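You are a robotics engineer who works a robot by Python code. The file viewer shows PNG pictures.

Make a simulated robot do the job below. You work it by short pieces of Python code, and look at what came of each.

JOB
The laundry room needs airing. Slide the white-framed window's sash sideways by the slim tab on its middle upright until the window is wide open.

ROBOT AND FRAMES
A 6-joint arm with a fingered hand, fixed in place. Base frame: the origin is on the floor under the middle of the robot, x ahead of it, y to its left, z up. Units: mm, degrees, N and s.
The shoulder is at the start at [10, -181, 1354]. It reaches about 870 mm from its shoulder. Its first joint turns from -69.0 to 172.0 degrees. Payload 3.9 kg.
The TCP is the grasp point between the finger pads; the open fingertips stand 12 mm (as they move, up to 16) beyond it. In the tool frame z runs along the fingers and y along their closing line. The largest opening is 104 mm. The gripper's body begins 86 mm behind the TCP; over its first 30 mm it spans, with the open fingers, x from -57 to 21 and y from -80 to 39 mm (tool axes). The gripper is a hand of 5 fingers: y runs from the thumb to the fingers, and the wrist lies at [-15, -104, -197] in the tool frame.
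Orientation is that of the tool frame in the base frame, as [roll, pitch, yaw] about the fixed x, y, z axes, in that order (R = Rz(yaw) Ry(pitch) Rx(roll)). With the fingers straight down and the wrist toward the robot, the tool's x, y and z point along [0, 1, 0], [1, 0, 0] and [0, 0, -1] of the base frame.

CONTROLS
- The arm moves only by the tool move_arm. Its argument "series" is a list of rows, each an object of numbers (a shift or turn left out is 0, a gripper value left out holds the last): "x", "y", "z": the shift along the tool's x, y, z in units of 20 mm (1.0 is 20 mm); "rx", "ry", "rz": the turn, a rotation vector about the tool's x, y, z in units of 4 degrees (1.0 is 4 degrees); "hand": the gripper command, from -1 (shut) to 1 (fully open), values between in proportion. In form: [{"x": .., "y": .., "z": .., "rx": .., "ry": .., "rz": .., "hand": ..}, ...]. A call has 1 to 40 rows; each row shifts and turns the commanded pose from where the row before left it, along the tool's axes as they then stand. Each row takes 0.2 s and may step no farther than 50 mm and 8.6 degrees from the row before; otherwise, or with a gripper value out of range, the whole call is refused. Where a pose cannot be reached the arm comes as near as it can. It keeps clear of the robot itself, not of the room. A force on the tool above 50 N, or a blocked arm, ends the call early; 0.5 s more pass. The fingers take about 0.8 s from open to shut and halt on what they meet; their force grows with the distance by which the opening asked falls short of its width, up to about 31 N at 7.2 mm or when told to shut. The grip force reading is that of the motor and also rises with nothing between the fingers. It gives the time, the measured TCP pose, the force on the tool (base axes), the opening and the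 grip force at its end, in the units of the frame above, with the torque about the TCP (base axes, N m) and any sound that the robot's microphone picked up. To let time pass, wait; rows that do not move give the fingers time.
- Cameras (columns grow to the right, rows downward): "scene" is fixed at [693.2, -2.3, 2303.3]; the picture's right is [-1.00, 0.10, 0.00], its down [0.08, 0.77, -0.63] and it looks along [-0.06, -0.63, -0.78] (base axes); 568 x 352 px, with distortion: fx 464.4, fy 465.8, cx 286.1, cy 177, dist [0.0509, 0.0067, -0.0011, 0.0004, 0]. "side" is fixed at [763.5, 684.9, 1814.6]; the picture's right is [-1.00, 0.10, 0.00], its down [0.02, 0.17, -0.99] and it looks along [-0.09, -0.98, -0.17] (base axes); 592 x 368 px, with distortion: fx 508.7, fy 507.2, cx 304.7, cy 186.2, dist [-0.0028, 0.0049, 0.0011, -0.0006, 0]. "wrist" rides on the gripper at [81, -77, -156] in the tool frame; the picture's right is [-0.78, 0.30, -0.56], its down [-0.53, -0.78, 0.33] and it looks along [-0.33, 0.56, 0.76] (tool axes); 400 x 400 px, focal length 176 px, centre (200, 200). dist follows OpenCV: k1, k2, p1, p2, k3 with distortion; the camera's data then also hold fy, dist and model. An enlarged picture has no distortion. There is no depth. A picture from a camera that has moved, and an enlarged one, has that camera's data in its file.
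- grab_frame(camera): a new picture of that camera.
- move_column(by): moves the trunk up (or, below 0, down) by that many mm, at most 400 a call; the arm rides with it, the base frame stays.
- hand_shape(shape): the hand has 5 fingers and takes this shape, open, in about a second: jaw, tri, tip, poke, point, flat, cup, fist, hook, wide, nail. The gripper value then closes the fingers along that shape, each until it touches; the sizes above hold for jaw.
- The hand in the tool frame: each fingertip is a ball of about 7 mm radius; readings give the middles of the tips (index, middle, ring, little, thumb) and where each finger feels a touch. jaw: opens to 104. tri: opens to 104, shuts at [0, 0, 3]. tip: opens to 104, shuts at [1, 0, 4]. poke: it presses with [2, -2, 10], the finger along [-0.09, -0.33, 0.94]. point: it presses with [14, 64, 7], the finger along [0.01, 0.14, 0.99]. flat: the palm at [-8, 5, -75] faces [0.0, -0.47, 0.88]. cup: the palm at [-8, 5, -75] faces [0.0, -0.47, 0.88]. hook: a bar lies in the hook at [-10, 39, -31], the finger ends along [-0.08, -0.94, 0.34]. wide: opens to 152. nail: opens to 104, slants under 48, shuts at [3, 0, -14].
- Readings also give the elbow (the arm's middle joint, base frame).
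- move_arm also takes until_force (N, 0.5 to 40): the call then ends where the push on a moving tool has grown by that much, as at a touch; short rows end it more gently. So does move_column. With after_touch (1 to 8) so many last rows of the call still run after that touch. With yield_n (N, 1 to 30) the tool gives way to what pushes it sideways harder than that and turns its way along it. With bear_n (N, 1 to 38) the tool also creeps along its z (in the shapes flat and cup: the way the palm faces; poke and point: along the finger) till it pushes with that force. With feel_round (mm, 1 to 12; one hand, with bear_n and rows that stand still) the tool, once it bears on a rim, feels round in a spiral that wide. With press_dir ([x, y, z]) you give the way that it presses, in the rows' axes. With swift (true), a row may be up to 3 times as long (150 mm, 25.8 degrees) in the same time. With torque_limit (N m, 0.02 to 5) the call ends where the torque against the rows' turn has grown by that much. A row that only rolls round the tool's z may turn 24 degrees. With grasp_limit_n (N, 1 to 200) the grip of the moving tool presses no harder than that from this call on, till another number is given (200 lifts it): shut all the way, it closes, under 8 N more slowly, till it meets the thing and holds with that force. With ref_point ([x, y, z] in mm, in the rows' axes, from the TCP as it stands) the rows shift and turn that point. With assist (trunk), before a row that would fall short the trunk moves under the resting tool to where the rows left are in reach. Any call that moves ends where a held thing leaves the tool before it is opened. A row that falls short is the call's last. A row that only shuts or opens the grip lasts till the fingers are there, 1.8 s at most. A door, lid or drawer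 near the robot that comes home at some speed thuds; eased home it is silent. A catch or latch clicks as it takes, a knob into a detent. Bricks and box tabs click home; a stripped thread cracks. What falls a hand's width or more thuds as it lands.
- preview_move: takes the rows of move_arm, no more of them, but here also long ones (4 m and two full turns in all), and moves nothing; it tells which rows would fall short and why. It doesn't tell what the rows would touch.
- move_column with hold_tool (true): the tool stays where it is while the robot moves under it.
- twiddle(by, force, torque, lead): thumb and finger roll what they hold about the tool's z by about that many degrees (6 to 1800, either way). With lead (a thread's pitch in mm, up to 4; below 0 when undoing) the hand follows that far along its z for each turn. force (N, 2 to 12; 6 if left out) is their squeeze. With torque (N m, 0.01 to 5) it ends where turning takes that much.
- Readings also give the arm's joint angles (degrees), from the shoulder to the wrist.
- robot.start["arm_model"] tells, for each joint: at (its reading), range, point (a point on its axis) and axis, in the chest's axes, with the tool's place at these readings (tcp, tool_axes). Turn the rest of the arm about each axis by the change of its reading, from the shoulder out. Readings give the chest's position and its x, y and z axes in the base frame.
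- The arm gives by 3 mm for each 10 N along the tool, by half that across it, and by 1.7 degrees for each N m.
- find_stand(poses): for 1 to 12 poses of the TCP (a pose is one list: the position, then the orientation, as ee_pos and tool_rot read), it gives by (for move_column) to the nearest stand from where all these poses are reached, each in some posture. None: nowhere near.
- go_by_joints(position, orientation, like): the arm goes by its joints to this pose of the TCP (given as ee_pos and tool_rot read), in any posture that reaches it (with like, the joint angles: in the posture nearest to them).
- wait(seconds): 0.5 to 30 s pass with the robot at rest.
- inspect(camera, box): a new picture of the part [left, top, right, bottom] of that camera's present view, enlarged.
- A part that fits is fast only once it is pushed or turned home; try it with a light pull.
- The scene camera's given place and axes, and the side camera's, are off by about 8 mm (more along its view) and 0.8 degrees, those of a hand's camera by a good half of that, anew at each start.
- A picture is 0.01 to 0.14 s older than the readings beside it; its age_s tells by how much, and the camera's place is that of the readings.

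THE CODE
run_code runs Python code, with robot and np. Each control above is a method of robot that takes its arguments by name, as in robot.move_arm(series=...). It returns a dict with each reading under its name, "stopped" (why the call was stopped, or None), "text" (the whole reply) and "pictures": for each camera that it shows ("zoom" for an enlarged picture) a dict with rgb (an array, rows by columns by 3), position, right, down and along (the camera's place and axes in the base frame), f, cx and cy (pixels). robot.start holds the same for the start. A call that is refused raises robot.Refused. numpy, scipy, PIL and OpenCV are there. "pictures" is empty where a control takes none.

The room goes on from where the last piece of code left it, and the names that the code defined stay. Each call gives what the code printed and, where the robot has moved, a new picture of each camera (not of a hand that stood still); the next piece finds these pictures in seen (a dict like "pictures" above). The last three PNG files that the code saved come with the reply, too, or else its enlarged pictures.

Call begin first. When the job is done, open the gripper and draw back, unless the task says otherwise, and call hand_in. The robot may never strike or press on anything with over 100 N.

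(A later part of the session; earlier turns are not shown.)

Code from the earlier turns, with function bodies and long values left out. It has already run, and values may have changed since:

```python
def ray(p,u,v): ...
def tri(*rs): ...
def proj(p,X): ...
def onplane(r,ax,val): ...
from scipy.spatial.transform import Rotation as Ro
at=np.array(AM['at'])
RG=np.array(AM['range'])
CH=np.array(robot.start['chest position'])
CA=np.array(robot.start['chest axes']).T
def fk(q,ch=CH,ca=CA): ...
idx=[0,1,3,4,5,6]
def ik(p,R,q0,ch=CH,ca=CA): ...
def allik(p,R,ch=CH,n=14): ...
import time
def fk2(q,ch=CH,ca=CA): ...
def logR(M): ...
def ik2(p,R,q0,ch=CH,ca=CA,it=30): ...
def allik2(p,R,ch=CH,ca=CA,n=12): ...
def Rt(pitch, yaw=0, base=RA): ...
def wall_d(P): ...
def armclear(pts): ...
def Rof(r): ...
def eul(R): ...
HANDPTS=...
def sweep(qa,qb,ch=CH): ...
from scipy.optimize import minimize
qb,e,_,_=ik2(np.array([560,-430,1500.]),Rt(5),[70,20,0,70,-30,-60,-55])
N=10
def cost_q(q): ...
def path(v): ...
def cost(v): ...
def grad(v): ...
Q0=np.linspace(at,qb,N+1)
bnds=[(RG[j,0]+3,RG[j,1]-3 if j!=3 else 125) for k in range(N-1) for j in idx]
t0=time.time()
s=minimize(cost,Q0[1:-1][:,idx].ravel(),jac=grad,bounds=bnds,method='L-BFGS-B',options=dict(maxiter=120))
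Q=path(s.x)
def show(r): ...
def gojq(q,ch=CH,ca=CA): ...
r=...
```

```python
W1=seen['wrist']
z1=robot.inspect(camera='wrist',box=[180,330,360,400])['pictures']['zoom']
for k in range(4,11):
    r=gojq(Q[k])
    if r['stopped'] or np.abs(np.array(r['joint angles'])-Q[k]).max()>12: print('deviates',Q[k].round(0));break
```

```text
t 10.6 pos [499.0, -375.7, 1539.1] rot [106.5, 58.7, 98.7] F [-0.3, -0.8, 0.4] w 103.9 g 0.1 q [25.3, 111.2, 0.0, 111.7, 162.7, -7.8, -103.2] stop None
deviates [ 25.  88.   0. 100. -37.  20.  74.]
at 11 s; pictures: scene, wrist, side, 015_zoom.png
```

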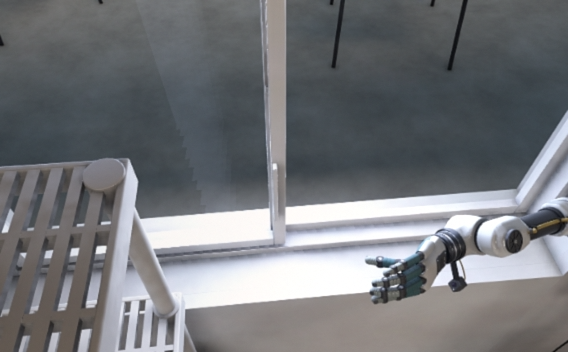

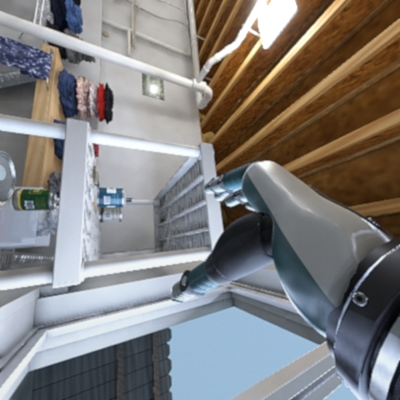

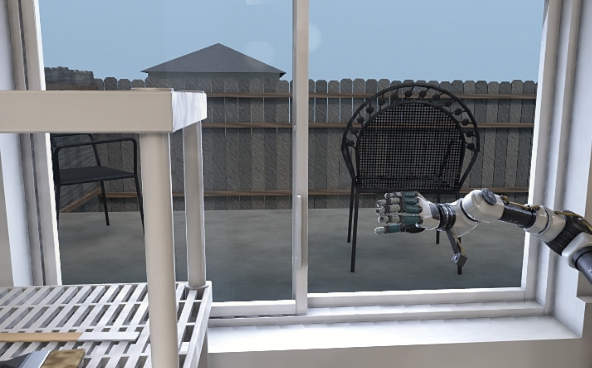

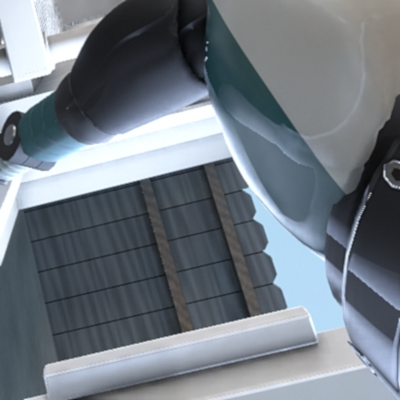

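```python
def sv(q,ch=CH,ca=CA):
    P,RR,pts,ax=fk2(q,ch,ca)
    J=np.vstack([np.cross(ax[idx],P-pts[idx]).T,200*ax[idx].T])
    return np.linalg.svd(J)[1][-1]*np.sign(np.linalg.det(J))
print([round(sv(q),1) for q in Q])
qc=np.array(r['joint angles']);print(sv(qc),r['text'])
sweep(Q[3],qc)
def plan(qa,qb,N=10,bulge=15):
    def path(v): 
        Q=np.zeros((N+1,7));Q[0]=qa;Q[-1]=qb;Q[1:-1][:,idx]=v.reshape(N-1,6);return Q
    def cost(v):
        Q=path(v);return np.sum(np.diff(Q,axis=0)**2)+sum(cost_q(q) for q in Q[1:-1])*0.5
    def grad(v):
        Q=path(v);G=2*(2*Q[1:-1]-Q[:-2]-Q[2:])[:,idx]
        for k in range(1,N):
            c0=cost_q(Q[k])
            for jj,j in enumerate(idx):
                q=Q[k].copy();q[j]+=1e-3;G[k-1,jj]+=0.5*(cost_q(q)-c0)/1e-3
        return G.ravel()
    Q0=np.linspace(qa,qb,N+1);Q0[:,3]+=bulge*np.sin(np.linspace(0,np.pi,N+1))
    bnds=[(RG[j,0]+3,RG[j,1]-3 if j!=3 else 125) for k in range(N-1) for j in idx]
    s=minimize(cost,Q0[1:-1][:,idx].ravel(),jac=grad,bounds=bnds,method='L-BFGS-B',options=dict(maxiter=120))
    Q=path(s.x)
    for k,q in enumerate(Q):
        P,R,pts,_=fk2(q);H=P+HANDPTS@R.T
        print(k,q.round(0),P.round(0),'elb',pts[3].round(0),'arm',round(armclear(pts)),'hand',round(min(wall_d(h) for h in H)),'sv',round(sv(q),1))
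        for o in allik2(P,R,n=25):
            if np.abs(o-q).max()>5: print('       alt',o.round(0),round(sv(o),1))
    return Q
Q2=plan(qc,qb)
```

```text
[np.float64(-70.0), np.float64(-69.4), np.float64(-56.3), np.float64(-31.2), np.float64(-10.6), np.float64(5.5), np.float64(4.3), np.float64(-15.0), np.float64(-45.2), np.float64(-73.8), np.float64(-93.5)]
-5.398435818574318 time_s: 10.6
ee_pos: [499.0, -375.7, 1539.1]
tool_rot: [106.5, 58.7, 98.7]
force: [-0.3, -0.8, 0.4]
ft_torque: [0.02, -0.02, -0.01]
width: 103.9
grasp_force: 0.1
shape: jaw
fingertips: [[6.1, 57.2, 3.1], [-11.5, 59.1, 4.2], [-28.3, 59.0, -0.4], [-42.9, 56.9, -19.7], [0.1, -59.5, 1.3]]
joint angles: [25.3, 111.2, 0.0, 111.7, 162.7, -7.8, -103.2]
elbow: [-15.8, -491.5, 1474.4]
trunk travel left (down, up): [-457.0, 0.0]
chest position: [-30.7, -6.5, 1353.4]
chest axes: [[1.0, 0.0, 0.0001], [0.0, 1.0, 0.0039], [-0.0001, -0.0039, 1.0]]
0.0 [ 505. -394. 1429.] elb [  28. -507. 1419.] wr [ 317. -476. 1518.] arm 114 hand 169 xmax 560.0
0.12 [ 504. -381. 1509.] elb [  25. -505. 1427.] wr [ 309. -483. 1547.] arm 111 hand 162 xmax 540.0
0.25 [ 503. -393. 1575.] elb [  20. -503. 1435.] wr [ 303. -494. 1566.] arm 106 hand 151 xmax 521.0
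0.38 [ 503. -419. 1616.] elb [  16. -502. 1442.] wr [ 300. -504. 1575.] arm 102 hand 141 xmax 518.0
0.5 [ 508. -446. 1629.] elb [  10. -500. 1449.] wr [ 300. -510. 1575.] arm 96 hand 135 xmax 525.0
0.62 [ 514. -460. 1618.] elb [   5. -497. 1456.] wr [ 301. -508. 1567.] arm 91 hand 135 xmax 535.0
0.75 [ 517. -452. 1591.] elb [-1.000e+00 -4.950e+02  1.463e+03] wr [ 301. -497. 1555.] arm 85 hand 140 xmax 543.0
0.88 [ 514. -421. 1562.] elb [  -8. -492. 1469.] wr [ 298. -477. 1542.] arm 79 hand 168 xmax 539.0
1.0 [ 499. -370. 1541.] elb [ -15. -490. 1475.] wr [ 290. -448. 1532.] arm 73 hand 197 xmax 520.0
0 [  25.  111.    0.  112.  163.   -8. -103.] [ 499. -370. 1541.] elb [ -15. -490. 1475.] arm 73 hand 197 sv -5.4
       alt [ 41.  75.   0.  96. -68.  36.  96.] 22.6
1 [ 33.  91.   0. 111. 142. -15. -99.] [ 512. -367. 1544.] elb [  33. -512. 1374.] arm 119 hand 178 sv -11.0
       alt [ 39.  67.   0.  94. -51.  33.  71.] 30.8
       alt [  12.  114.    0.   94. -136.  -30. -167.] 33.4
       alt [ 15.  91.   0. 109.  25.  15.  11.] -13.4
2 [ 42.  80.   0. 110. 122. -21. -95.] [ 510. -375. 1584.] elb [  69. -507. 1333.] arm 138 hand 170 sv -18.8
       alt [ 48.  62.   0.  89. -56.  39.  62.] 44.7
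       alt [ 14.  99.   0. 109.  52.  20. -21.] -19.7
3 [ 51.  70.   0. 109. 101. -28. -91.] [ 510. -388. 1627.] elb [ 116. -492. 1306.] arm 125 hand 170 sv -31.5
       alt [ 56.  58.   0.  86. -64.  41.  57.] 55.5
       alt [ 13. 109.   0. 109.  75.  25. -45.] -28.6
       alt [   8.  122.    0.   86. -120.  -39.  167.] 61.6
4 [ 60.  60.   0. 107.  80. -35. -87.] [ 509. -408. 1672.] elb [ 167. -468. 1297.] arm 120 hand 170 sv -44.4
       alt [ 64.  56.   0.  83. -75.  40.  57.] 58.0
       alt [   7.  125.    0.   83. -111.  -36.  155.] 57.1
       alt [ 12. 119.   0. 107.  97.  29. -65.] -37.2
5 [ 62.  47.   0. 105.  60. -42. -83.] [ 552. -409. 1656.] elb [ 225. -422. 1275.] arm 124 hand 170 sv -59.3
       alt [ 65.  50.   0.  82. -90.  38.  64.] 52.4
       alt [ -2. 130.   0.  82. -92. -36. 140.] 49.8
       alt [  1. 133.   0. 105. 120.  39. -76.] -55.9
6 [ 63.  34.   0. 102.  38. -49. -79.] [ 595. -412. 1622.] elb [ 267. -369. 1259.] arm 155 hand 170 sv -75.8
       alt [  65.   46.    0.   83. -114.   38.   80.] 50.4
       alt [-10. 135.   0.  82. -69. -32. 123.] 41.8
       alt [ -9. 146.   0. 102. 142.  43. -82.] -70.4
7 [ 65.  24.   0.  98.  17. -55. -75.] [ 623. -418. 1582.] elb [ 296. -315. 1251.] arm 200 hand 169 sv -89.0
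       alt [  65.   42.    0.   87. -142.   46.   99.] 66.2
       alt [-16. 138.   0.  87. -38. -31.  96.] 44.2
8 [ 66.  15.   0.  94.  -6. -62. -71.] [ 627. -429. 1542.] elb [ 313. -269. 1250.] arm 244 hand 169 sv -91.5
       alt [-20. 144.   0.  95.  -1. -38.  68.] 73.0
9 [ 67.   9.   0.  88. -29. -69. -67.] [ 602. -442. 1513.] elb [ 322. -233. 1253.] arm 279 hand 174 sv -90.4
10 [ 68.   3.   0.  83. -52. -76. -64.] [ 560. -430. 1500.] elb [ 327. -196. 1257.] arm 316 hand 205 sv -93.5
       alt [ 67.  17.   0. 101. 144.  89. 105.] 94.6
at 11 s; pictures: none, as the robot has not moved
```

```python
def minclear(qa,qb,ch=CH,ca=CA):
    a=[];h=[]
    for t in np.linspace(0,1,21):
        P,R,pts,_=fk2(qa+(qb-qa)*t,ch,ca);a.append(armclear(pts));h.append(min(wall_d(x) for x in P+HANDPTS@R.T))
    return round(min(a)),round(min(h))
for k in (3,4,5):
    P,R,_,_=fk2(Q2[k])
    rob=[ik2(P+d,R,Q2[k])[1]<1 for d in np.r_[np.eye(3),-np.eye(3)]*12]
    print(k,all(rob),[(o.round(0).tolist(),minclear(qc,o)) for o in allik2(P,R,n=30)])
print(minclear(Q2[4],Q2[6]),minclear(Q2[6],Q2[8]),minclear(Q2[8],Q2[10]))
```

```text
3 True [([56.0, 58.0, 0.0, 86.0, -64.0, 41.0, 57.0], (73, 86)), ([51.0, 70.0, 0.0, 109.0, 101.0, -28.0, -91.0], (73, 164)), ([13.0, 109.0, 0.0, 109.0, 75.0, 25.0, -45.0], (73, 148)), ([8.0, 122.0, 0.0, 86.0, -120.0, -39.0, 167.0], (73, 62))]
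4 True [([64.0, 56.0, 0.0, 83.0, -75.0, 40.0, 57.0], (73, 75)), ([60.0, 60.0, 0.0, 107.0, 80.0, -35.0, -87.0], (73, 158)), ([7.0, 125.0, 0.0, 83.0, -111.0, -36.0, 155.0], (73, 54)), ([12.0, 119.0, 0.0, 107.0, 97.0, 29.0, -65.0], (73, 138))]
5 True [([65.0, 50.0, 0.0, 82.0, -90.0, 38.0, 64.0], (73, 72)), ([62.0, 47.0, 0.0, 105.0, 60.0, -42.0, -83.0], (73, 156)), ([-2.0, 130.0, 0.0, 82.0, -92.0, -36.0, 140.0], (73, 49)), ([1.0, 133.0, 0.0, 105.0, 120.0, 39.0, -76.0], (73, 132))]
(116, 163) (155, 160) (244, 168)
at 11 s; pictures: none, as the robot has not moved
```

```python
for k in (4,6,8,10):
    r=gojq(Q2[k])
    if r['stopped'] or np.abs(np.array(r['joint angles'])-Q2[k]).max()>12: print('deviates',Q2[k].round(0));break
```

```text
t 13.7 pos [509.6, -407.8, 1672.3] rot [33.0, 60.6, 23.6] F [-0.1, 0.5, 1.3] w 103.9 g 0.2 q [11.6, 120.9, 0.0, 107.9, 99.6, 29.9, -65.7] stop None
deviates [ 60.  60.   0. 107.  80. -35. -87.]
at 14 s; pictures: scene, wrist, side
```

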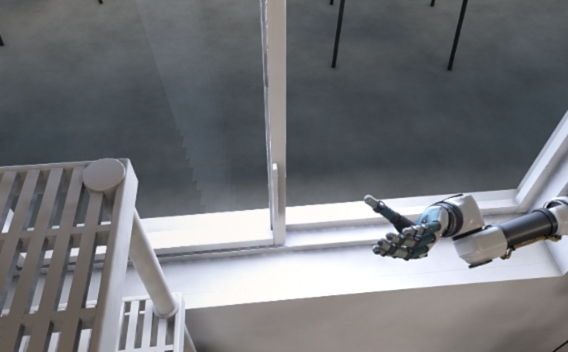

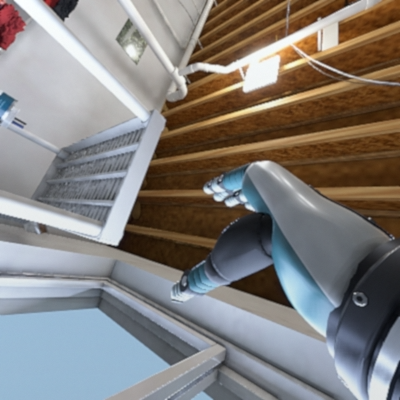

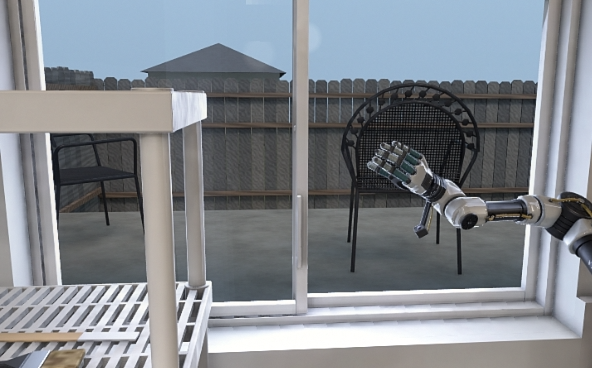

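```python
qc=np.array(r['joint angles']);print(r['text'])
def segd(p,a,b):
    t=np.clip((p-a)@(b-a)/((b-a)@(b-a)),0,1);return np.linalg.norm(p-a-t*(b-a))
def camd(q):
    P,R,pts,ax=fk2(q);c=P+R@[81,-77,-156]
    return round(segd(c,pts[3],pts[4])),round(segd(c,pts[4],pts[4]+ax[4]*206))
for q in (at,Q[3],Q[4],Q2[0],Q2[4],qc,qb,np.array([92,21,0,23,-51,-42,-43.]),np.array([103,31,0,77,-23,-90,-93.]),np.array([144,28,0,65,-61,-86,-119.])): print(q.round(0),camd(q))
for p,R in (([654,-632,1480],Rt(5)),([560,-430,1500],Rt(5)),([450,-632,1480],Rt(5)),([250,-632,1500],Rt(5)),([0,-632,1500],Rt(5,-30))):
    print(p,robot.find_stand(poses=[list(map(float,p))+eul(R)])['text'])
```

```text
time_s: 13.7
ee_pos: [509.6, -407.8, 1672.3]
tool_rot: [33.0, 60.6, 23.6]
force: [-0.1, 0.5, 1.3]
ft_torque: [-0.02, 0.01, 0.02]
width: 103.9
grasp_force: 0.2
shape: jaw
fingertips: [[6.1, 57.2, 3.1], [-11.5, 59.1, 4.2], [-28.3, 59.0, -0.4], [-42.9, 56.9, -19.7], [0.1, -59.5, 1.3]]
joint angles: [11.6, 120.9, 0.0, 107.9, 99.6, 29.9, -65.7]
elbow: [4.4, -465.4, 1524.7]
trunk travel left (down, up): [-457.0, 0.0]
chest position: [-30.5, -6.3, 1353.5]
chest axes: [[1.0, 0.0, 0.0], [0.0, 1.0, 0.0038], [0.0, -0.0038, 1.0]]
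[ -8. 146.   0.  61. -25.  70. 163.] (254, 163)
[ 10. 100.   0.  93. -34.  33.  97.] (233, 128)
[ 25.  88.   0. 100. -37.  20.  74.] (246, 109)
[  25.  111.    0.  112.  163.   -8. -103.] (276, 136)
[ 60.  60.   0. 107.  80. -35. -87.] (227, 122)
[ 12. 121.   0. 108. 100.  30. -66.] (299, 105)
[ 68.   3.   0.  83. -52. -76. -64.] (151, 72)
[ 92.  21.   0.  23. -51. -42. -43.] (214, 83)
[103.  31.   0.  77. -23. -90. -93.] (139, 85)
[ 144.   28.    0.   65.  -61.  -86. -119.] (177, 124)
[654, -632, 1480] by: None
[560, -430, 1500] by: 0.0
[450, -632, 1480] by: 0.0
[250, -632, 1500] by: -200.0
[0, -632, 1500] by: -200.0
at 14 s; pictures: scene, wrist, side
```

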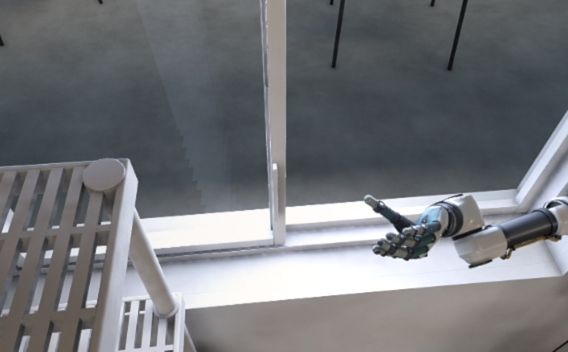

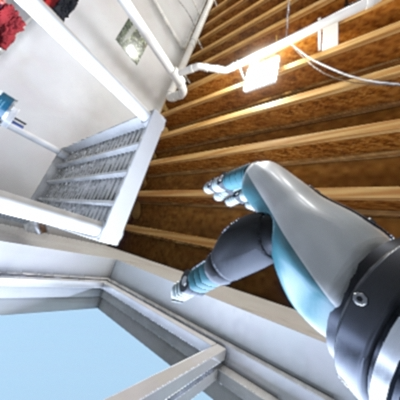

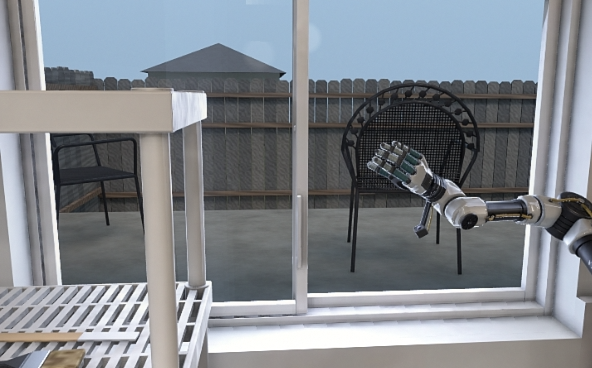

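```python
def fs(*ps):
    return robot.find_stand(poses=[list(map(float,p))+eul(R) for p,R in ps])['text']
t0=time.time()
for z in (1390,1430,1480):
    for pit,yaw in ((5,0),(5,10),(-10,0),(15,0),(5,-10)):
        p=np.array([654,-634.,z]);R=Rt(pit,yaw)
        print(z,pit,yaw,fs((p,R)),[o.round(0).tolist() for o in allik2(p,R,n=16)])
print(time.time()-t0)
```

```text
1390 5 0 by: 0.0 [[69.0, 34.0, 0.0, 57.0, 155.0, 51.0, 123.0], [71.0, 23.0, 0.0, 41.0, -47.0, -43.0, -38.0], [-54.0, 147.0, 0.0, 60.0, 40.0, -41.0, 42.0]]
1390 5 10 by: 0.0 [[65.0, 27.0, 0.0, 54.0, -26.0, -42.0, -54.0], [-49.0, 140.0, 0.0, 65.0, 21.0, -34.0, 51.0]]
1390 -10 0 by: 0.0 [[64.0, 26.0, 0.0, 41.0, -67.0, -33.0, -25.0]]
1390 15 0 by: 0.0 [[75.0, 34.0, 0.0, 51.0, 160.0, 56.0, 123.0], [77.0, 23.0, 0.0, 37.0, -38.0, -48.0, -41.0]]
1390 5 -10 by: None [[77.0, 28.0, 0.0, 46.0, 135.0, 53.0, 134.0], [81.0, 21.0, 0.0, 19.0, -70.0, -45.0, -17.0]]
1430 5 0 by: 0.0 [[75.0, 33.0, 0.0, 54.0, 155.0, 52.0, 119.0], [77.0, 23.0, 0.0, 37.0, -47.0, -43.0, -41.0]]
1430 5 10 by: 0.0 [[71.0, 26.0, 0.0, 51.0, -25.0, -44.0, -58.0], [-46.0, 142.0, 0.0, 64.0, 27.0, -31.0, 44.0]]
1430 -10 0 by: 0.0 [[69.0, 25.0, 0.0, 40.0, -64.0, -34.0, -31.0], [-56.0, 146.0, 0.0, 58.0, 26.0, -48.0, 43.0]]
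1430 15 0 by: None [[82.0, 33.0, 0.0, 47.0, 158.0, 56.0, 120.0], [84.0, 22.0, 0.0, 31.0, -40.0, -48.0, -43.0]]
1430 5 -10 by: None [[83.0, 27.0, 0.0, 41.0, 134.0, 53.0, 132.0], [89.0, 21.0, 0.0, 12.0, -73.0, -44.0, -17.0]]
1480 5 0 by: None [[84.0, 32.0, 0.0, 48.0, 153.0, 51.0, 116.0], [86.0, 22.0, 0.0, 30.0, -49.0, -43.0, -43.0]]
1480 5 10 by: 0.0 [[80.0, 25.0, 0.0, 45.0, -26.0, -45.0, -62.0], [-43.0, 144.0, 0.0, 60.0, 36.0, -28.0, 35.0]]
1480 -10 0 by: 0.0 [[77.0, 24.0, 0.0, 36.0, -62.0, -34.0, -37.0], [-52.0, 147.0, 0.0, 56.0, 31.0, -44.0, 37.0], [74.0, 33.0, 0.0, 56.0, 147.0, 43.0, 115.0]]
1480 15 0 by: None [[92.0, 31.0, 0.0, 38.0, 154.0, 55.0, 118.0], [96.0, 22.0, 0.0, 18.0, -45.0, -46.0, -41.0]]
1480 5 -10 by: None [[95.0, 26.0, 0.0, 30.0, 129.0, 50.0, 132.0]]
5.100337505340576
at 14 s; pictures: scene, wrist, side
```

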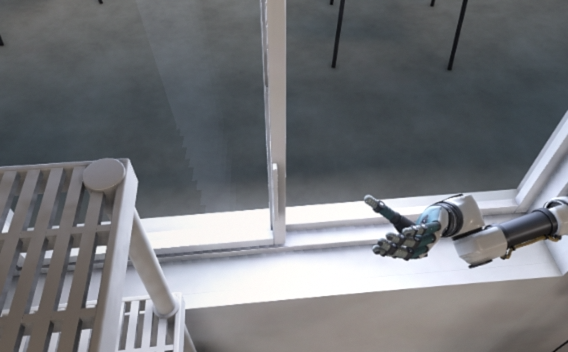

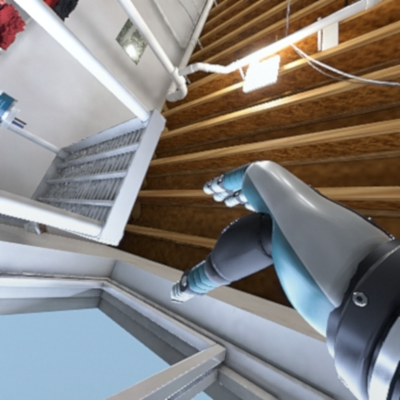

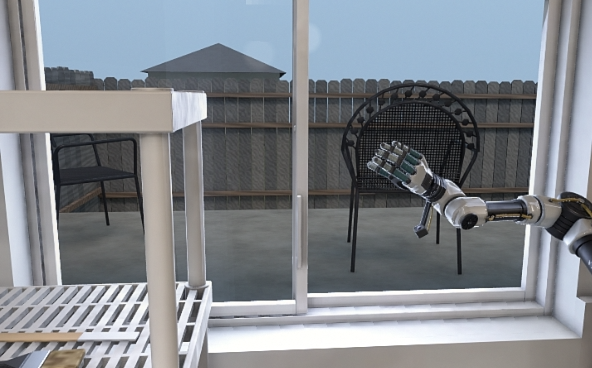

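```python
def pathinfo(qa,qb):
    Pa=fk2(qa)[0];Pb=fk2(qb)[0];a=[];h=[];dv=[];zs=[];cd=[];xm=[]
    for t in np.linspace(0,1,15):
        q=qa+(qb-qa)*t;P,R,pts,_=fk2(q);H=P+HANDPTS@R.T
        a.append(armclear(pts));h.append(min(wall_d(x) for x in H));dv.append(segd(P,Pa,Pb));zs.append(P[2]);cd.append(camd(q)[1]);xm.append(H[:,0].max())
    return round(min(a)),round(min(h)),round(max(dv)),round(min(Pa[2],Pb[2])-min(zs)),min(cd),round(max(xm))
print(pathinfo(qc,Q2[9]),pathinfo(qc,Q2[8]),pathinfo(Q2[0],Q2[4]))
rng=np.random.default_rng(1);res=[]
t0=time.time()
while time.time()-t0<25:
    q=np.array([rng.uniform(45,95),rng.uniform(-10,30),0,rng.uniform(70,115),rng.uniform(-40,90),rng.uniform(-75,-30),rng.uniform(-110,-30)])
    P=fk2(q)[0]
    if P[1]<-380 or P[0]>680 or P[2]>1750: continue
    pi=pathinfo(qc,q)
    if pi[0]>88 and pi[1]>140 and pi[2]<150 and pi[3]<25 and pi[4]>75 and pi[5]<740:
        res.append((q,pi,P))
print(len(res))
res.sort(key=lambda x:-x[2][1])
n=0
for q,pi,P in res[:60]:
    R=fk2(q)[1];al=[o for o in allik2(P,R,n=16) if np.abs(o-q).max()>5]
    if all(o[1]<90 for o in al):
        print(q.round(0),P.round(0),pi,round(sv(q)),[(o.round(0).tolist(),pathinfo(qc,o)) for o in al]);n+=1
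        if n>14:break
```

```text
(75, 16, 143, 4, 82, 674) (80, 41, 130, 3, 92, 689) (73, 159, 11, 0, 122, 525)
0
at 14 s; pictures: none, as the robot has not moved
```

```python
def quick(qa,qb):
    for t in (.4,.6,.25,.8,1):
        P,R,pts,_=fk2(qa+(qb-qa)*t);H=P+HANDPTS@R.T
        if H[:,1].min()<-510 or armclear(pts)<88: return False
    return True
rng=np.random.default_rng(2);res=[]
t0=time.time();cnt=0
while time.time()-t0<25:
    q=np.array([rng.uniform(45,120),rng.uniform(-10,30),0,rng.uniform(70,125),rng.uniform(-150,150),rng.uniform(-95,95),rng.uniform(-160,160)])
    P=fk2(q)[0];cnt+=1
    if P[1]<-380 or P[1]>-120 or P[0]>680 or P[0]<330 or P[2]>1800 or abs(sv(q))<45: continue
    if not quick(qc,q): continue
    pi=pathinfo(qc,q)
    if pi[0]>88 and pi[1]>130 and pi[2]<150 and pi[3]<25 and pi[4]>80 and pi[5]<740:
        res.append((q,pi,P))
print(cnt,len(res))
res.sort(key=lambda x:np.abs(x[0]-qc)[4:].sum())
n=0;cands=[]
for q,pi,P in res[:120]:
    R=fk2(q)[1];al=[o for o in allik2(P,R,n=16) if np.abs(o-q).max()>5]
    if all(o[1]<90 for o in al):
        print(n,q.round(0),P.round(0),pi,round(sv(q)),[(o.round(0).tolist(),pathinfo(qc,o)) for o in al]);n+=1;cands.append(q)
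        if n>14:break
```

```text
47082 8
0 [  80.   20.    0.   97. -114.   46.  -46.] [ 418. -134. 1798.] (89, 146, 137, 0, 87, 525) 59 [([79.0, 5.0, 0.0, 117.0, 42.0, -60.0, 149.0], (89, 151, 69, 61, 61, 560))]
1 [  76.   23.    0.  109. -124.   43.  -47.] [ 377. -129. 1780.] (89, 164, 111, 0, 88, 525) 55 [([75.0, 0.0, 0.0, 125.0, 33.0, -62.0, 137.0], (82, 162, 93, 76, 61, 541))]
2 [  68.   29.    0.  115. -148.   38.  -39.] [ 416. -175. 1750.] (90, 174, 108, 22, 81, 525) 57 [([68.0, -2.0, 0.0, 124.0, 15.0, -53.0, 127.0], (73, 161, 100, 85, 60, 546))]
at 14 s; pictures: none, as the robot has not moved
```

```python
def quick2(qa,qb,hy=-480,ac=95):
    for t in (.4,.6,.2,.8):
        P,R,pts,_=fk2(qa+(qb-qa)*t);H=P+HANDPTS@R.T
        if H[:,1].min()<hy or armclear(pts)<ac or H[:,0].min()<200: return False
    return True
rng=np.random.default_rng(3);As=[];Bs=[]
t0=time.time()
while len(As)<150 and time.time()-t0<10:
    q=np.array([rng.uniform(-25,15),rng.uniform(110,140),0,rng.uniform(95,125),rng.uniform(50,155),rng.uniform(20,90),rng.uniform(-150,60)])
    P=fk2(q)[0]
    if P[1]<-370 or P[0]<330 or P[1]>-100:continue
    if all(sv(qc+(q-qc)*t)<-28 for t in (.25,.5,.75,1)) and quick2(qc,q,-500,90) and camd(q)[1]>85: As.append(q)
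t0=time.time()
while len(Bs)<150 and time.time()-t0<20:
    q=np.array([rng.uniform(40,90),rng.uniform(-10,35),0,rng.uniform(70,120),rng.uniform(-150,150),rng.uniform(-95,95),rng.uniform(-160,160)])
    P,R,_,_=fk2(q)
    if P[1]<-350 or P[1]>-100 or P[0]>680 or P[0]<350 or P[2]>1750 or abs(sv(q))<55 or camd(q)[1]<85: continue
    al=[o for o in allik2(P,R,n=10) if np.abs(o-q).max()>5]
    if all(o[1]<90 for o in al): Bs.append((q,al))
print(len(As),len(Bs))
res=[];t0=time.time()
for qa in As:
    for q,al in Bs:
        if quick2(qa,q):
            pi=pathinfo(qa,q)
            if pi[2]<160 and pi[3]<30 and pi[4]>80: res.append((qa,q,al,pi))
    if time.time()-t0>20:break
print(len(res))
res.sort(key=lambda x:np.abs(x[0]-x[1])[4:].sum()+np.abs(x[1]-qb)[4:].sum()*.5)
for n,(qa,q,al,pi) in enumerate(res[:12]):
    print(n,qa.round(0),fk2(qa)[0].round(0),q.round(0),fk2(q)[0].round(0),pi,round(sv(q)),[(o.round(0).tolist(),pathinfo(qa,o)) for o in al])
```

```text
150 144
32
0 [ 15. 113.   0. 121.  92.  38. -58.] [ 467. -304. 1648.] [ 80.  29.   0. 100.  63. -51. -57.] [ 543. -283. 1737.] (92, 166, 124, 0, 90, 566) -68 [([82.0, 33.0, 0.0, 76.0, -94.0, 47.0, 94.0], (91, 144, 149, 0, 61, 566))]
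1 [ 15. 113.   0. 121.  92.  38. -58.] [ 467. -304. 1648.] [ 63.  35.   0. 103. 113. -60. -64.] [ 507. -151. 1570.] (90, 177, 115, 10, 89, 566) -75 [([66.0, 26.0, 0.0, 80.0, -67.0, 69.0, 95.0], (85, 145, 131, 0, 61, 546))]
2 [ 15. 113.   0. 121.  92.  38. -58.] [ 467. -304. 1648.] [ 75.   1.   0. 119.  43. -69. -93.] [ 491. -112. 1720.] (79, 207, 50, 14, 98, 534) -77 [([77.0, 16.0, 0.0, 99.0, -115.0, 54.0, 73.0], (92, 198, 147, 0, 60, 510))]
3 [ -13.  132.    0.  114.   58.   41. -115.] [ 526. -193. 1487.] [  73.   30.    0.   96.  -92.   43. -106.] [ 404. -159. 1745.] (90, 192, 122, 0, 138, 541) 59 [([71.0, 24.0, 0.0, 119.0, 62.0, -49.0, 103.0], (81, 192, 182, 0, 61, 544))]
4 [ -21.  132.    0.  111.   67.   37. -105.] [ 578. -244. 1420.] [  73.   30.    0.   96.  -92.   43. -106.] [ 404. -159. 1745.] (85, 165, 118, 0, 138, 586) 59 [([71.0, 24.0, 0.0, 119.0, 62.0, -49.0, 103.0], (76, 180, 156, 0, 60, 586))]
5 [ -18.  135.    0.  111.   53.   31. -120.] [ 560. -207. 1429.] [  73.   30.    0.   96.  -92.   43. -106.] [ 404. -159. 1745.] (88, 181, 120, 0, 138, 580) 59 [([71.0, 24.0, 0.0, 119.0, 62.0, -49.0, 103.0], (80, 184, 200, 0, 61, 583))]
6 [ -25.  136.    0.  125.   75.   39. -108.] [ 526. -164. 1345.] [  73.   30.    0.   96.  -92.   43. -106.] [ 404. -159. 1745.] (85, 204, 112, 0, 138, 551) 59 [([71.0, 24.0, 0.0, 119.0, 62.0, -49.0, 103.0], (76, 198, 154, 0, 60, 558))]
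7 [  -2.  137.    0.  124.   55.   47. -142.] [ 420. -103. 1545.] [  73.   30.    0.   96.  -92.   43. -106.] [ 404. -159. 1745.] (93, 220, 131, 0, 138, 489) 59 [([71.0, 24.0, 0.0, 119.0, 62.0, -49.0, 103.0], (91, 219, 198, 0, 60, 511))]
8 [  8. 120.   0. 116.  68.  52. -85.] [ 434. -253. 1671.] [  73.   30.    0.   96.  -92.   43. -106.] [ 404. -159. 1745.] (96, 188, 123, 4, 122, 489) 59 [([71.0, 24.0, 0.0, 119.0, 62.0, -49.0, 103.0], (89, 192, 94, 23, 61, 512))]
9 [-10. 131.   0. 119.  95.  34. -99.] [ 565. -271. 1476.] [  73.   30.    0.   96.  -92.   43. -106.] [ 404. -159. 1745.] (91, 174, 135, 0, 133, 578) 59 [([71.0, 24.0, 0.0, 119.0, 62.0, -49.0, 103.0], (83, 203, 86, 0, 60, 578))]
10 [   3.  126.    0.  115.   74.   55. -132.] [ 433. -240. 1679.] [  73.   30.    0.   96.  -92.   43. -106.] [ 404. -159. 1745.] (96, 184, 135, 24, 138, 489) 59 [([71.0, 24.0, 0.0, 119.0, 62.0, -49.0, 103.0], (89, 189, 129, 37, 60, 514))]
11 [  4. 117.   0. 116.  73.  52. -70.] [ 464. -272. 1630.] [  73.   30.    0.   96.  -92.   43. -106.] [ 404. -159. 1745.] (93, 186, 125, 0, 108, 489) 59 [([71.0, 24.0, 0.0, 119.0, 62.0, -49.0, 103.0], (84, 194, 65, 7, 60, 517))]
at 14 s; pictures: none, as the robot has not moved
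```

```python
qa,q1,_,_=res[0]
P,R,_,_=fk2(qa)
print([(o.round(0).tolist(),pathinfo(qc,o)) for o in allik2(P,R,n=25)])
def cur():
    return np.array(r['ee_pos']),Rof(r)
def rows_to(P0,R0,P1,R1,step=20,astep=4,hand=None):
    rv=Ro.from_matrix(R0.T@R1).as_rotvec()
    n=max(1,int(np.ceil(np.linalg.norm(P1-P0)/step)),int(np.ceil(np.degrees(np.linalg.norm(rv))/astep)))
    rows=[];Rk=R0.copy();dR=Ro.from_rotvec(rv/n).as_matrix()
    for k in range(n):
        dl=Rk.T@(P1-P0)/n/20;a=np.degrees(rv/n)/4
        row=dict(x=float(dl[0]),y=float(dl[1]),z=float(dl[2]),rx=float(a[0]),ry=float(a[1]),rz=float(a[2]))
        if hand is not None: row['hand']=hand
        rows.append(row);Rk=Rk@dR
    return rows
def mv(P1,R1=None,step=20,astep=4,hand=None,**kw):
    global r
    P0,R0=cur()
    r=robot.move_arm(series=rows_to(P0,R0,np.array(P1,float),R0 if R1 is None else R1,step,astep,hand),**kw);show(r);return r
print(robot.preview_move(series=rows_to(*cur(),P,R))['text'])
mv(P,R);print(r['elbow'])
```

```text
[([52.0, 54.0, 0.0, 98.0, -55.0, 32.0, 55.0], (89, 146, 80, 0, 60, 525)), ([48.0, 71.0, 0.0, 120.0, 109.0, -14.0, -92.0], (87, 155, 40, 12, 105, 525)), ([10.0, 122.0, 0.0, 96.0, -105.0, -47.0, 153.0], (98, 163, 57, 29, 61, 565))]
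every row is in reach
fingertips at the last pose, as now bent (base frame): [[458.0, -249.0, 1664.0], [452.0, -255.0, 1679.0], [442.0, -262.0, 1691.0], [419.0, -272.0, 1694.0], [483.0, -357.0, 1628.0]]
t 15.3 pos [467.1, -303.9, 1647.7] rot [37.5, 55.4, 46.8] F [-0.1, -0.9, -0.3] w 103.9 g 0.1 q [14.1, 115.4, 0.0, 121.2, 94.4, 39.0, -59.8] stop None
[4.9, -481.7, 1501.5]
at 15 s; pictures: scene, wrist, side
```

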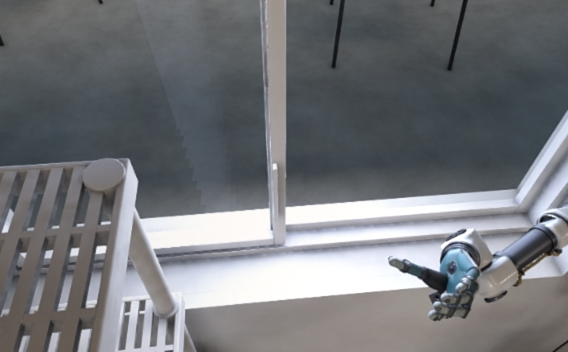

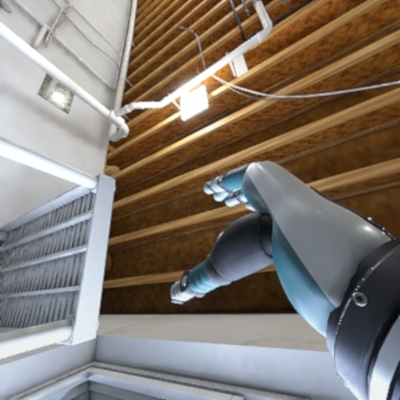

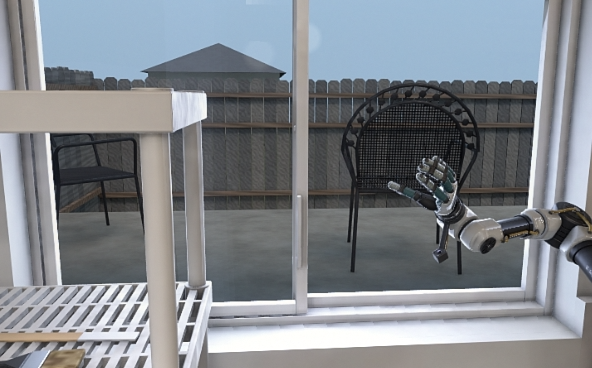

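```python
print(pathinfo(np.array(r['joint angles']),q1))
try:
    r=gojq(q1);print(r['text'])
except robot.Refused as ex: print('refused',ex)
```

```text
(89, 165, 128, 0, 90, 566)
t 21.3 pos [543.0, -285.8, 1737.2] rot [73.3, 45.9, 82.4] F [-0.3, -0.5, -1.0] w 103.9 g 0.1 q [-5.2, 146.9, 0.0, 75.4, -83.7, -49.4, -172.9] stop None
time_s: 21.3
ee_pos: [543.0, -285.8, 1737.2]
tool_rot: [73.3, 45.9, 82.4]
force: [-0.3, -0.5, -1.0]
ft_torque: [0.0, 0.0, 0.02]
width: 103.9
grasp_force: 0.1
shape: jaw
fingertips: [[6.1, 57.2, 3.1], [-11.5, 59.1, 4.2], [-28.3, 59.0, -0.4], [-42.9, 56.9, -19.7], [0.1, -59.5, 1.3]]
joint angles: [-5.2, 146.9, 0.0, 75.4, -83.7, -49.4, -172.9]
elbow: [66.6, -364.0, 1628.9]
trunk travel left (down, up): [-457.0, 0.0]
chest position: [-29.9, -4.5, 1352.8]
chest axes: [[1.0, 0.0, -0.0004], [0.0, 1.0, 0.0034], [0.0004, -0.0034, 1.0]]
at 21 s; pictures: scene, wrist, side
```

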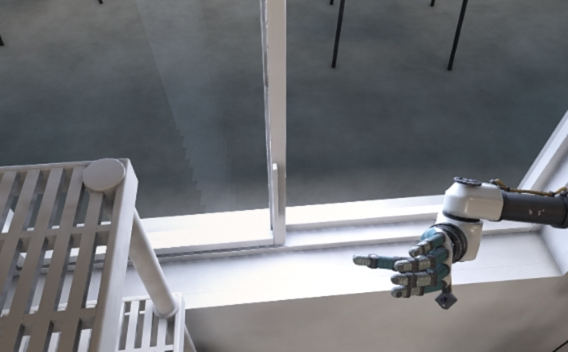

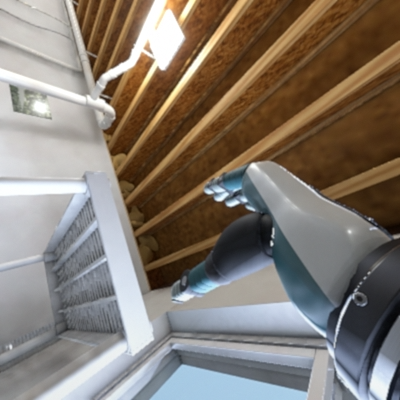

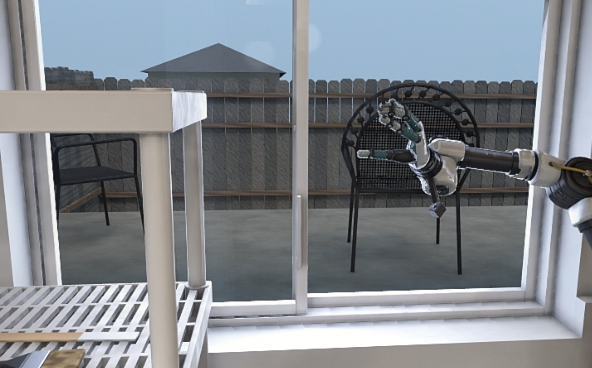

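```python
qc=np.array(r['joint angles']);print('sv now',sv(qc),'qb',sv(qb),'start',sv(at))
for q in ([-49,140,0,65,21,-34,51],[-1,136,0,89,46,-53,0],[37,144,0,87,61,-85,-36],[71,23,0,41,-47,-43,-38]): print(q,round(sv(np.array(q,float))))
# most regular configurations with joint 2 at 90
rng=np.random.default_rng(4);L=[]
for k in range(15000):
    q=np.array([20,90,0,rng.uniform(60,125),rng.uniform(-160,160),rng.uniform(-110,110),0.]);L.append((sv(q),q))
L.sort(key=lambda x:x[0])
for s_,q in L[:5]+L[-5:]: print(round(s_),q.round(0))
robot.inspect(camera='side',box=[470,100,592,368]);robot.inspect(camera='scene',box=[450,110,568,352])
```

```text
sv now 64.72896478044603 qb -93.49759103727037 start -70.0351237581871
[-49, 140, 0, 65, 21, -34, 51] 60
[-1, 136, 0, 89, 46, -53, 0] 73
[37, 144, 0, 87, 61, -85, -36] 80
[71, 23, 0, 41, -47, -43, -38] -47
-27 [ 20.  90.   0. 125.  -1. 102.   0.]
-26 [ 20.  90.   0. 125.  -1.  98.   0.]
-26 [ 20.  90.   0. 123.  -6.  92.   0.]
-26 [ 20.  90.   0. 123. -10. 102.   0.]
-26 [ 20.  90.   0. 123.  -4.  89.   0.]
26 [ 20.  90.   0. 122.  -1. -78.   0.]
26 [ 20.  90.   0. 124.   3. -89.   0.]
27 [ 20.  90.   0. 124.   1. -75.   0.]
27 [ 20.  90.   0. 124.   3. -76.   0.]
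27 [ 20.  90.   0. 124. 159.  68.   0.]
at 21 s; pictures: 047_zoom.png, 048_zoom.png
```

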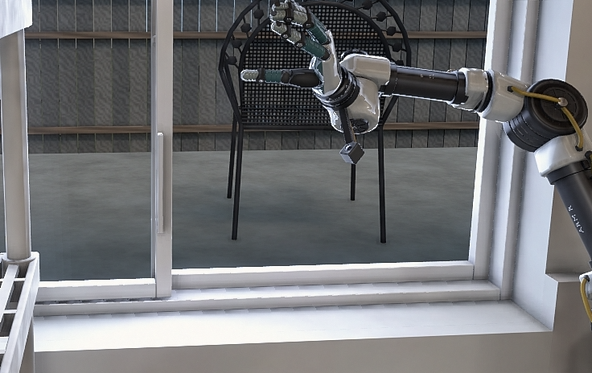

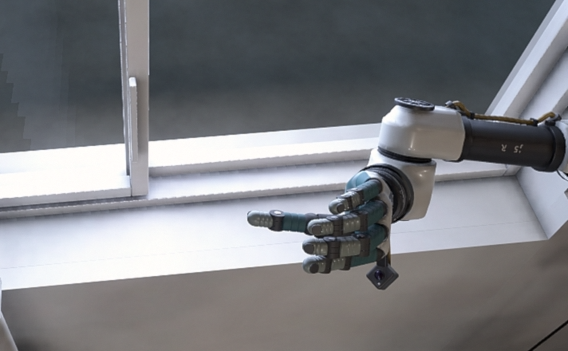

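```python
for j6 in (-25,-35,-50,-70,-90):
    print(j6,[camd(np.array([0,140,0,80,0,j6,j7],float))[1] for j7 in range(-170,171,20)])
print(list(range(-170,171,20)))
TR=[(0,np.array(r['chest position']),np.array(r['chest axes']).T)]
r=robot.move_column(by=-100);print(r['text'])
```

```text
-25 [165, 161, 153, 141, 126, 108, 90, 73, 62, 61, 71, 87, 105, 123, 139, 151, 160, 165]
-35 [165, 161, 153, 141, 125, 108, 90, 73, 62, 61, 71, 87, 105, 123, 139, 151, 160, 165]
-50 [165, 161, 151, 136, 119, 101, 86, 73, 62, 61, 71, 87, 105, 123, 139, 151, 160, 165]
-70 [165, 159, 144, 124, 102, 84, 72, 67, 62, 61, 71, 87, 105, 123, 139, 151, 160, 165]
-90 [164, 154, 135, 109, 81, 59, 49, 53, 59, 61, 71, 87, 105, 123, 139, 151, 160, 165]
[-170, -150, -130, -110, -90, -70, -50, -30, -10, 10, 30, 50, 70, 90, 110, 130, 150, 170]
time_s: 23.1
ee_pos: [542.4, -284.6, 1639.4]
tool_rot: [73.3, 46.0, 82.4]
force: [-0.3, 0.3, -0.8]
ft_torque: [0.0, -0.01, 0.02]
width: 103.9
grasp_force: 0.0
shape: jaw
fingertips: [[6.1, 57.2, 3.1], [-11.5, 59.1, 4.2], [-28.3, 59.0, -0.4], [-42.9, 56.9, -19.7], [0.1, -59.5, 1.3]]
joint angles: [-2.1, 146.4, 0.0, 76.5, -84.5, -48.7, -172.8]
elbow: [65.2, -363.9, 1526.7]
trunk travel left (down, up): [-357.0, 100.0]
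chest position: [-22.3, -4.0, 1253.0]
chest axes: [[0.9996, 0.0001, -0.0278], [0.0, 1.0, 0.0031], [0.0278, -0.0031, 0.9996]]
at 23 s; pictures: scene, wrist, side
```

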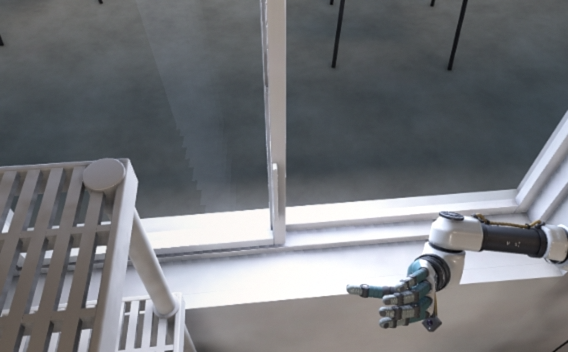

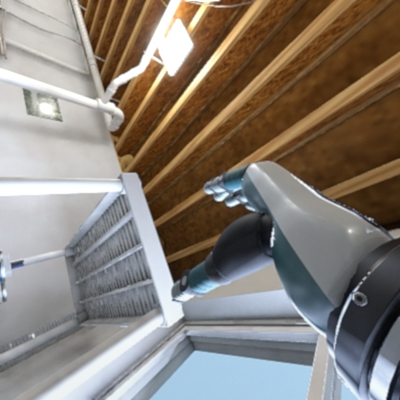

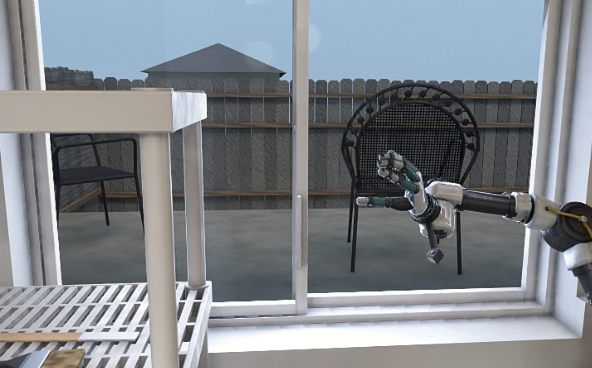

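```python
def chest(): return np.array(r['chest position']),np.array(r['chest axes']).T
for z in (1420,1500):
  print('z',z)
  qs=np.array([-49,140,0,65,21,-34,51.])
  for x,yaw in ((654,5),(600,0),(550,0),(500,0),(450,0),(400,0),(300,0),(200,0),(100,0),(100,-30),(30,-30),(-35,-30)):
    out=[]
    for dz in range(0,-451,-25):
        ch=CH+[5,0,dz];p=np.array([x,-634.,z]);R=Rt(5,yaw)
        best=None
        for seed in (qs,[-1,136,0,89,46,-53,0],[37,144,0,87,61,-85,-36]):
            q,e,pts,_=ik2(p,R,seed,ch)
            if e<1 and q[1]>100 and q[5]<0 and sv(q,ch)>0: best=(q,pts);break
        if best and armclear(best[1])>80: out.append((dz,best[0],best[1]))
    if out:
        dz,q,pts=out[-1]
        print(x,yaw,'dz',out[0][0],'..',dz,'clear',round(armclear(out[0][2])),round(armclear(pts)),q.round(0),'elb',pts[3].round(0))
    else: print(x,yaw,'none')
```

```text
z 1420
654 5 dz 0 .. -75 clear 196 196 [-44. 147.   0.  58.  47. -32.  28.] elb [ 230. -362. 1456.]
600 0 dz 0 .. -125 clear 206 206 [-33. 146.   0.  68.  50. -41.  20.] elb [ 189. -367. 1443.]
550 0 dz 0 .. -200 clear 188 206 [-22. 146.   0.  72.  57. -42.   8.] elb [ 143. -368. 1397.]
500 0 dz 0 .. -250 clear 161 206 [-12. 145.   0.  75.  62. -45.  -2.] elb [ 100. -371. 1364.]
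450 0 dz -25 .. -300 clear 130 198 [ -4. 146.   0.  75.  69. -46. -12.] elb [  65. -366. 1326.]
400 0 dz -125 .. -325 clear 103 173 [  4. 145.   0.  79.  71. -49. -18.] elb [  26. -371. 1302.]
300 0 dz -300 .. -375 clear 81 145 [ 17. 146.   0.  80.  80. -54. -33.] elb [ -37. -367. 1250.]
200 0 dz -350 .. -400 clear 90 125 [ 29. 146.   0.  80.  86. -59. -45.] elb [ -94. -365. 1209.]
100 0 dz -375 .. -400 clear 87 94 [ 42. 146.   0.  82.  89. -66. -55.] elb [-146. -366. 1179.]
100 -30 dz -350 .. -400 clear 93 128 [ 29. 146.   0.  82.  64. -82. -33.] elb [ -90. -366. 1210.]
30 -30 dz -350 .. -400 clear 80 110 [ 38. 145.   0.  85.  63. -84. -40.] elb [-128. -371. 1186.]
-35 -30 dz -350 .. -400 clear 81 101 [ 45. 145.   0.  84.  63. -85. -48.] elb [-157. -370. 1167.]
z 1500
654 5 none
600 0 dz 0 .. -50 clear 206 206 [-33. 146.   0.  67.  51. -41.  19.] elb [ 189. -366. 1519.]
550 0 dz 0 .. -125 clear 205 206 [-22. 146.   0.  71.  59. -42.   7.] elb [ 144. -366. 1474.]
500 0 dz 0 .. -175 clear 176 206 [-12. 146.   0.  74.  63. -44.  -3.] elb [ 102. -368. 1440.]
450 0 dz 0 .. -225 clear 127 206 [ -5. 147.   0.  74.  71. -46. -13.] elb [  67. -363. 1403.]
400 0 dz -50 .. -250 clear 101 177 [  3. 146.   0.  77.  73. -49. -19.] elb [  28. -368. 1379.]
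300 0 dz -225 .. -300 clear 85 149 [ 16. 147.   0.  78.  81. -53. -34.] elb [ -34. -363. 1328.]
200 0 dz -275 .. -300 clear 94 111 [ 33. 143.   0.  86.  81. -61. -42.] elb [-103. -380. 1293.]
100 0 dz -300 .. -325 clear 90 95 [ 41. 147.   0.  81.  90. -65. -56.] elb [-144. -363. 1258.]
100 -30 dz -275 .. -325 clear 97 131 [ 28. 147.   0.  81.  65. -82. -33.] elb [ -88. -362. 1288.]
30 -30 dz -275 .. -325 clear 83 113 [ 37. 146.   0.  83.  64. -84. -40.] elb [-126. -368. 1265.]
-35 -30 dz -275 .. -325 clear 84 102 [ 44. 146.   0.  83.  64. -85. -48.] elb [-155. -367. 1247.]
at 23 s; pictures: none, as the robot has not moved
```

```python
print('last swing',pathinfo(np.array([14.1,115.4,0,121.2,94.4,39,-59.8]),qc))
r=robot.move_column(by=60);show(r)
ch,ca=chest();qc=np.array(r['joint angles'])
OFF=np.array(r['ee_pos'])-fk2(qc,ch,ca)[0];print('model offset',OFF)
qg,e,_,_=ik2(np.array([590,-520,1430.])-OFF,Rt(5,8),[-35,140,0,90,20,-45,55],ch,ca);print(qg.round(0),e)
def jpath(qs,dq=5):
    out=[qs[0]]
    for a_,b_ in zip(qs[:-1],qs[1:]):
        n=int(np.ceil(np.abs(b_-a_).max()/dq));out+=[a_+(b_-a_)*k/n for k in range(1,n+1)]
    return out
def jshow(qs,every=4):
    for k,q in enumerate(qs):
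        if k%every==0 or k==len(qs)-1:
            P,R,pts,_=fk2(q,ch,ca);H=P+HANDPTS@R.T
            print(k,q.round(0),P.round(0),'arm',round(armclear(pts)),'hand',round(min(wall_d(h) for h in H)),'xmax',round(H[:,0].max()),'sv',round(sv(q,ch,ca)),camd(q))
qm=(qc+qg)/2;qm[1]=143;qm[5]=-42
JP=jpath([qc,qm,qg]);jshow(JP)
```

```text
last swing (93, 175, 78, 5, 99, 594)
t 24.5 pos [544.0, -286.5, 1697.8] rot [73.4, 45.9, 82.6] F [0.1, 0.2, -0.6] w 103.9 g 0.1 q [-4.7, 146.7, 0.0, 75.7, -83.8, -49.3, -173.1] stop None
model offset [ 1.57945968 -6.78090719 -2.23759603]
[-25. 147.   0.  97.  34. -54.  40.] 0.0010311509812629485
0 [  -5.  147.    0.   76.  -84.  -49. -173.] [ 542. -280. 1700.] arm 206 hand 264 xmax 565 sv 65 (283, 165)
4 [  -7.  146.    0.   78.  -73.  -48. -154.] [ 551. -275. 1693.] arm 211 hand 274 xmax 571 sv 61 (265, 162)
8 [  -8.  145.    0.   80.  -62.  -47. -134.] [ 559. -277. 1690.] arm 215 hand 276 xmax 580 sv 59 (246, 154)
12 [ -10.  145.    0.   82.  -52.  -45. -115.] [ 566. -289. 1690.] arm 220 hand 251 xmax 608 sv 58 (229, 142)
16 [-12. 144.   0.  83. -41. -44. -96.] [ 575. -311. 1688.] arm 224 hand 240 xmax 632 sv 58 (216, 127)
20 [-14. 143.   0.  85. -30. -43. -76.] [ 587. -345. 1677.] arm 229 hand 242 xmax 652 sv 61 (210, 111)
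24 [-16. 143.   0.  87. -19. -43. -57.] [ 595. -381. 1662.] arm 236 hand 218 xmax 666 sv 67 (209, 94)
28 [-18. 144.   0.  89.  -9. -45. -38.] [ 600. -416. 1640.] arm 245 hand 197 xmax 674 sv 76 (213, 79)
32 [-20. 145.   0.  91.   2. -47. -18.] [ 603. -452. 1602.] arm 254 hand 179 xmax 679 sv 83 (225, 66)
36 [-22. 145.   0.  93.  13. -49.   1.] [ 603. -482. 1552.] arm 262 hand 150 xmax 679 sv 86 (243, 60)
40 [-23. 146.   0.  95.  24. -52.  20.] [ 598. -503. 1494.] arm 268 hand 120 xmax 673 sv 85 (263, 65)
44 [-25. 147.   0.  97.  34. -54.  40.] [ 588. -513. 1432.] arm 273 hand 112 xmax 659 sv 81 (283, 78)
at 24 s; pictures: scene, wrist, side
```

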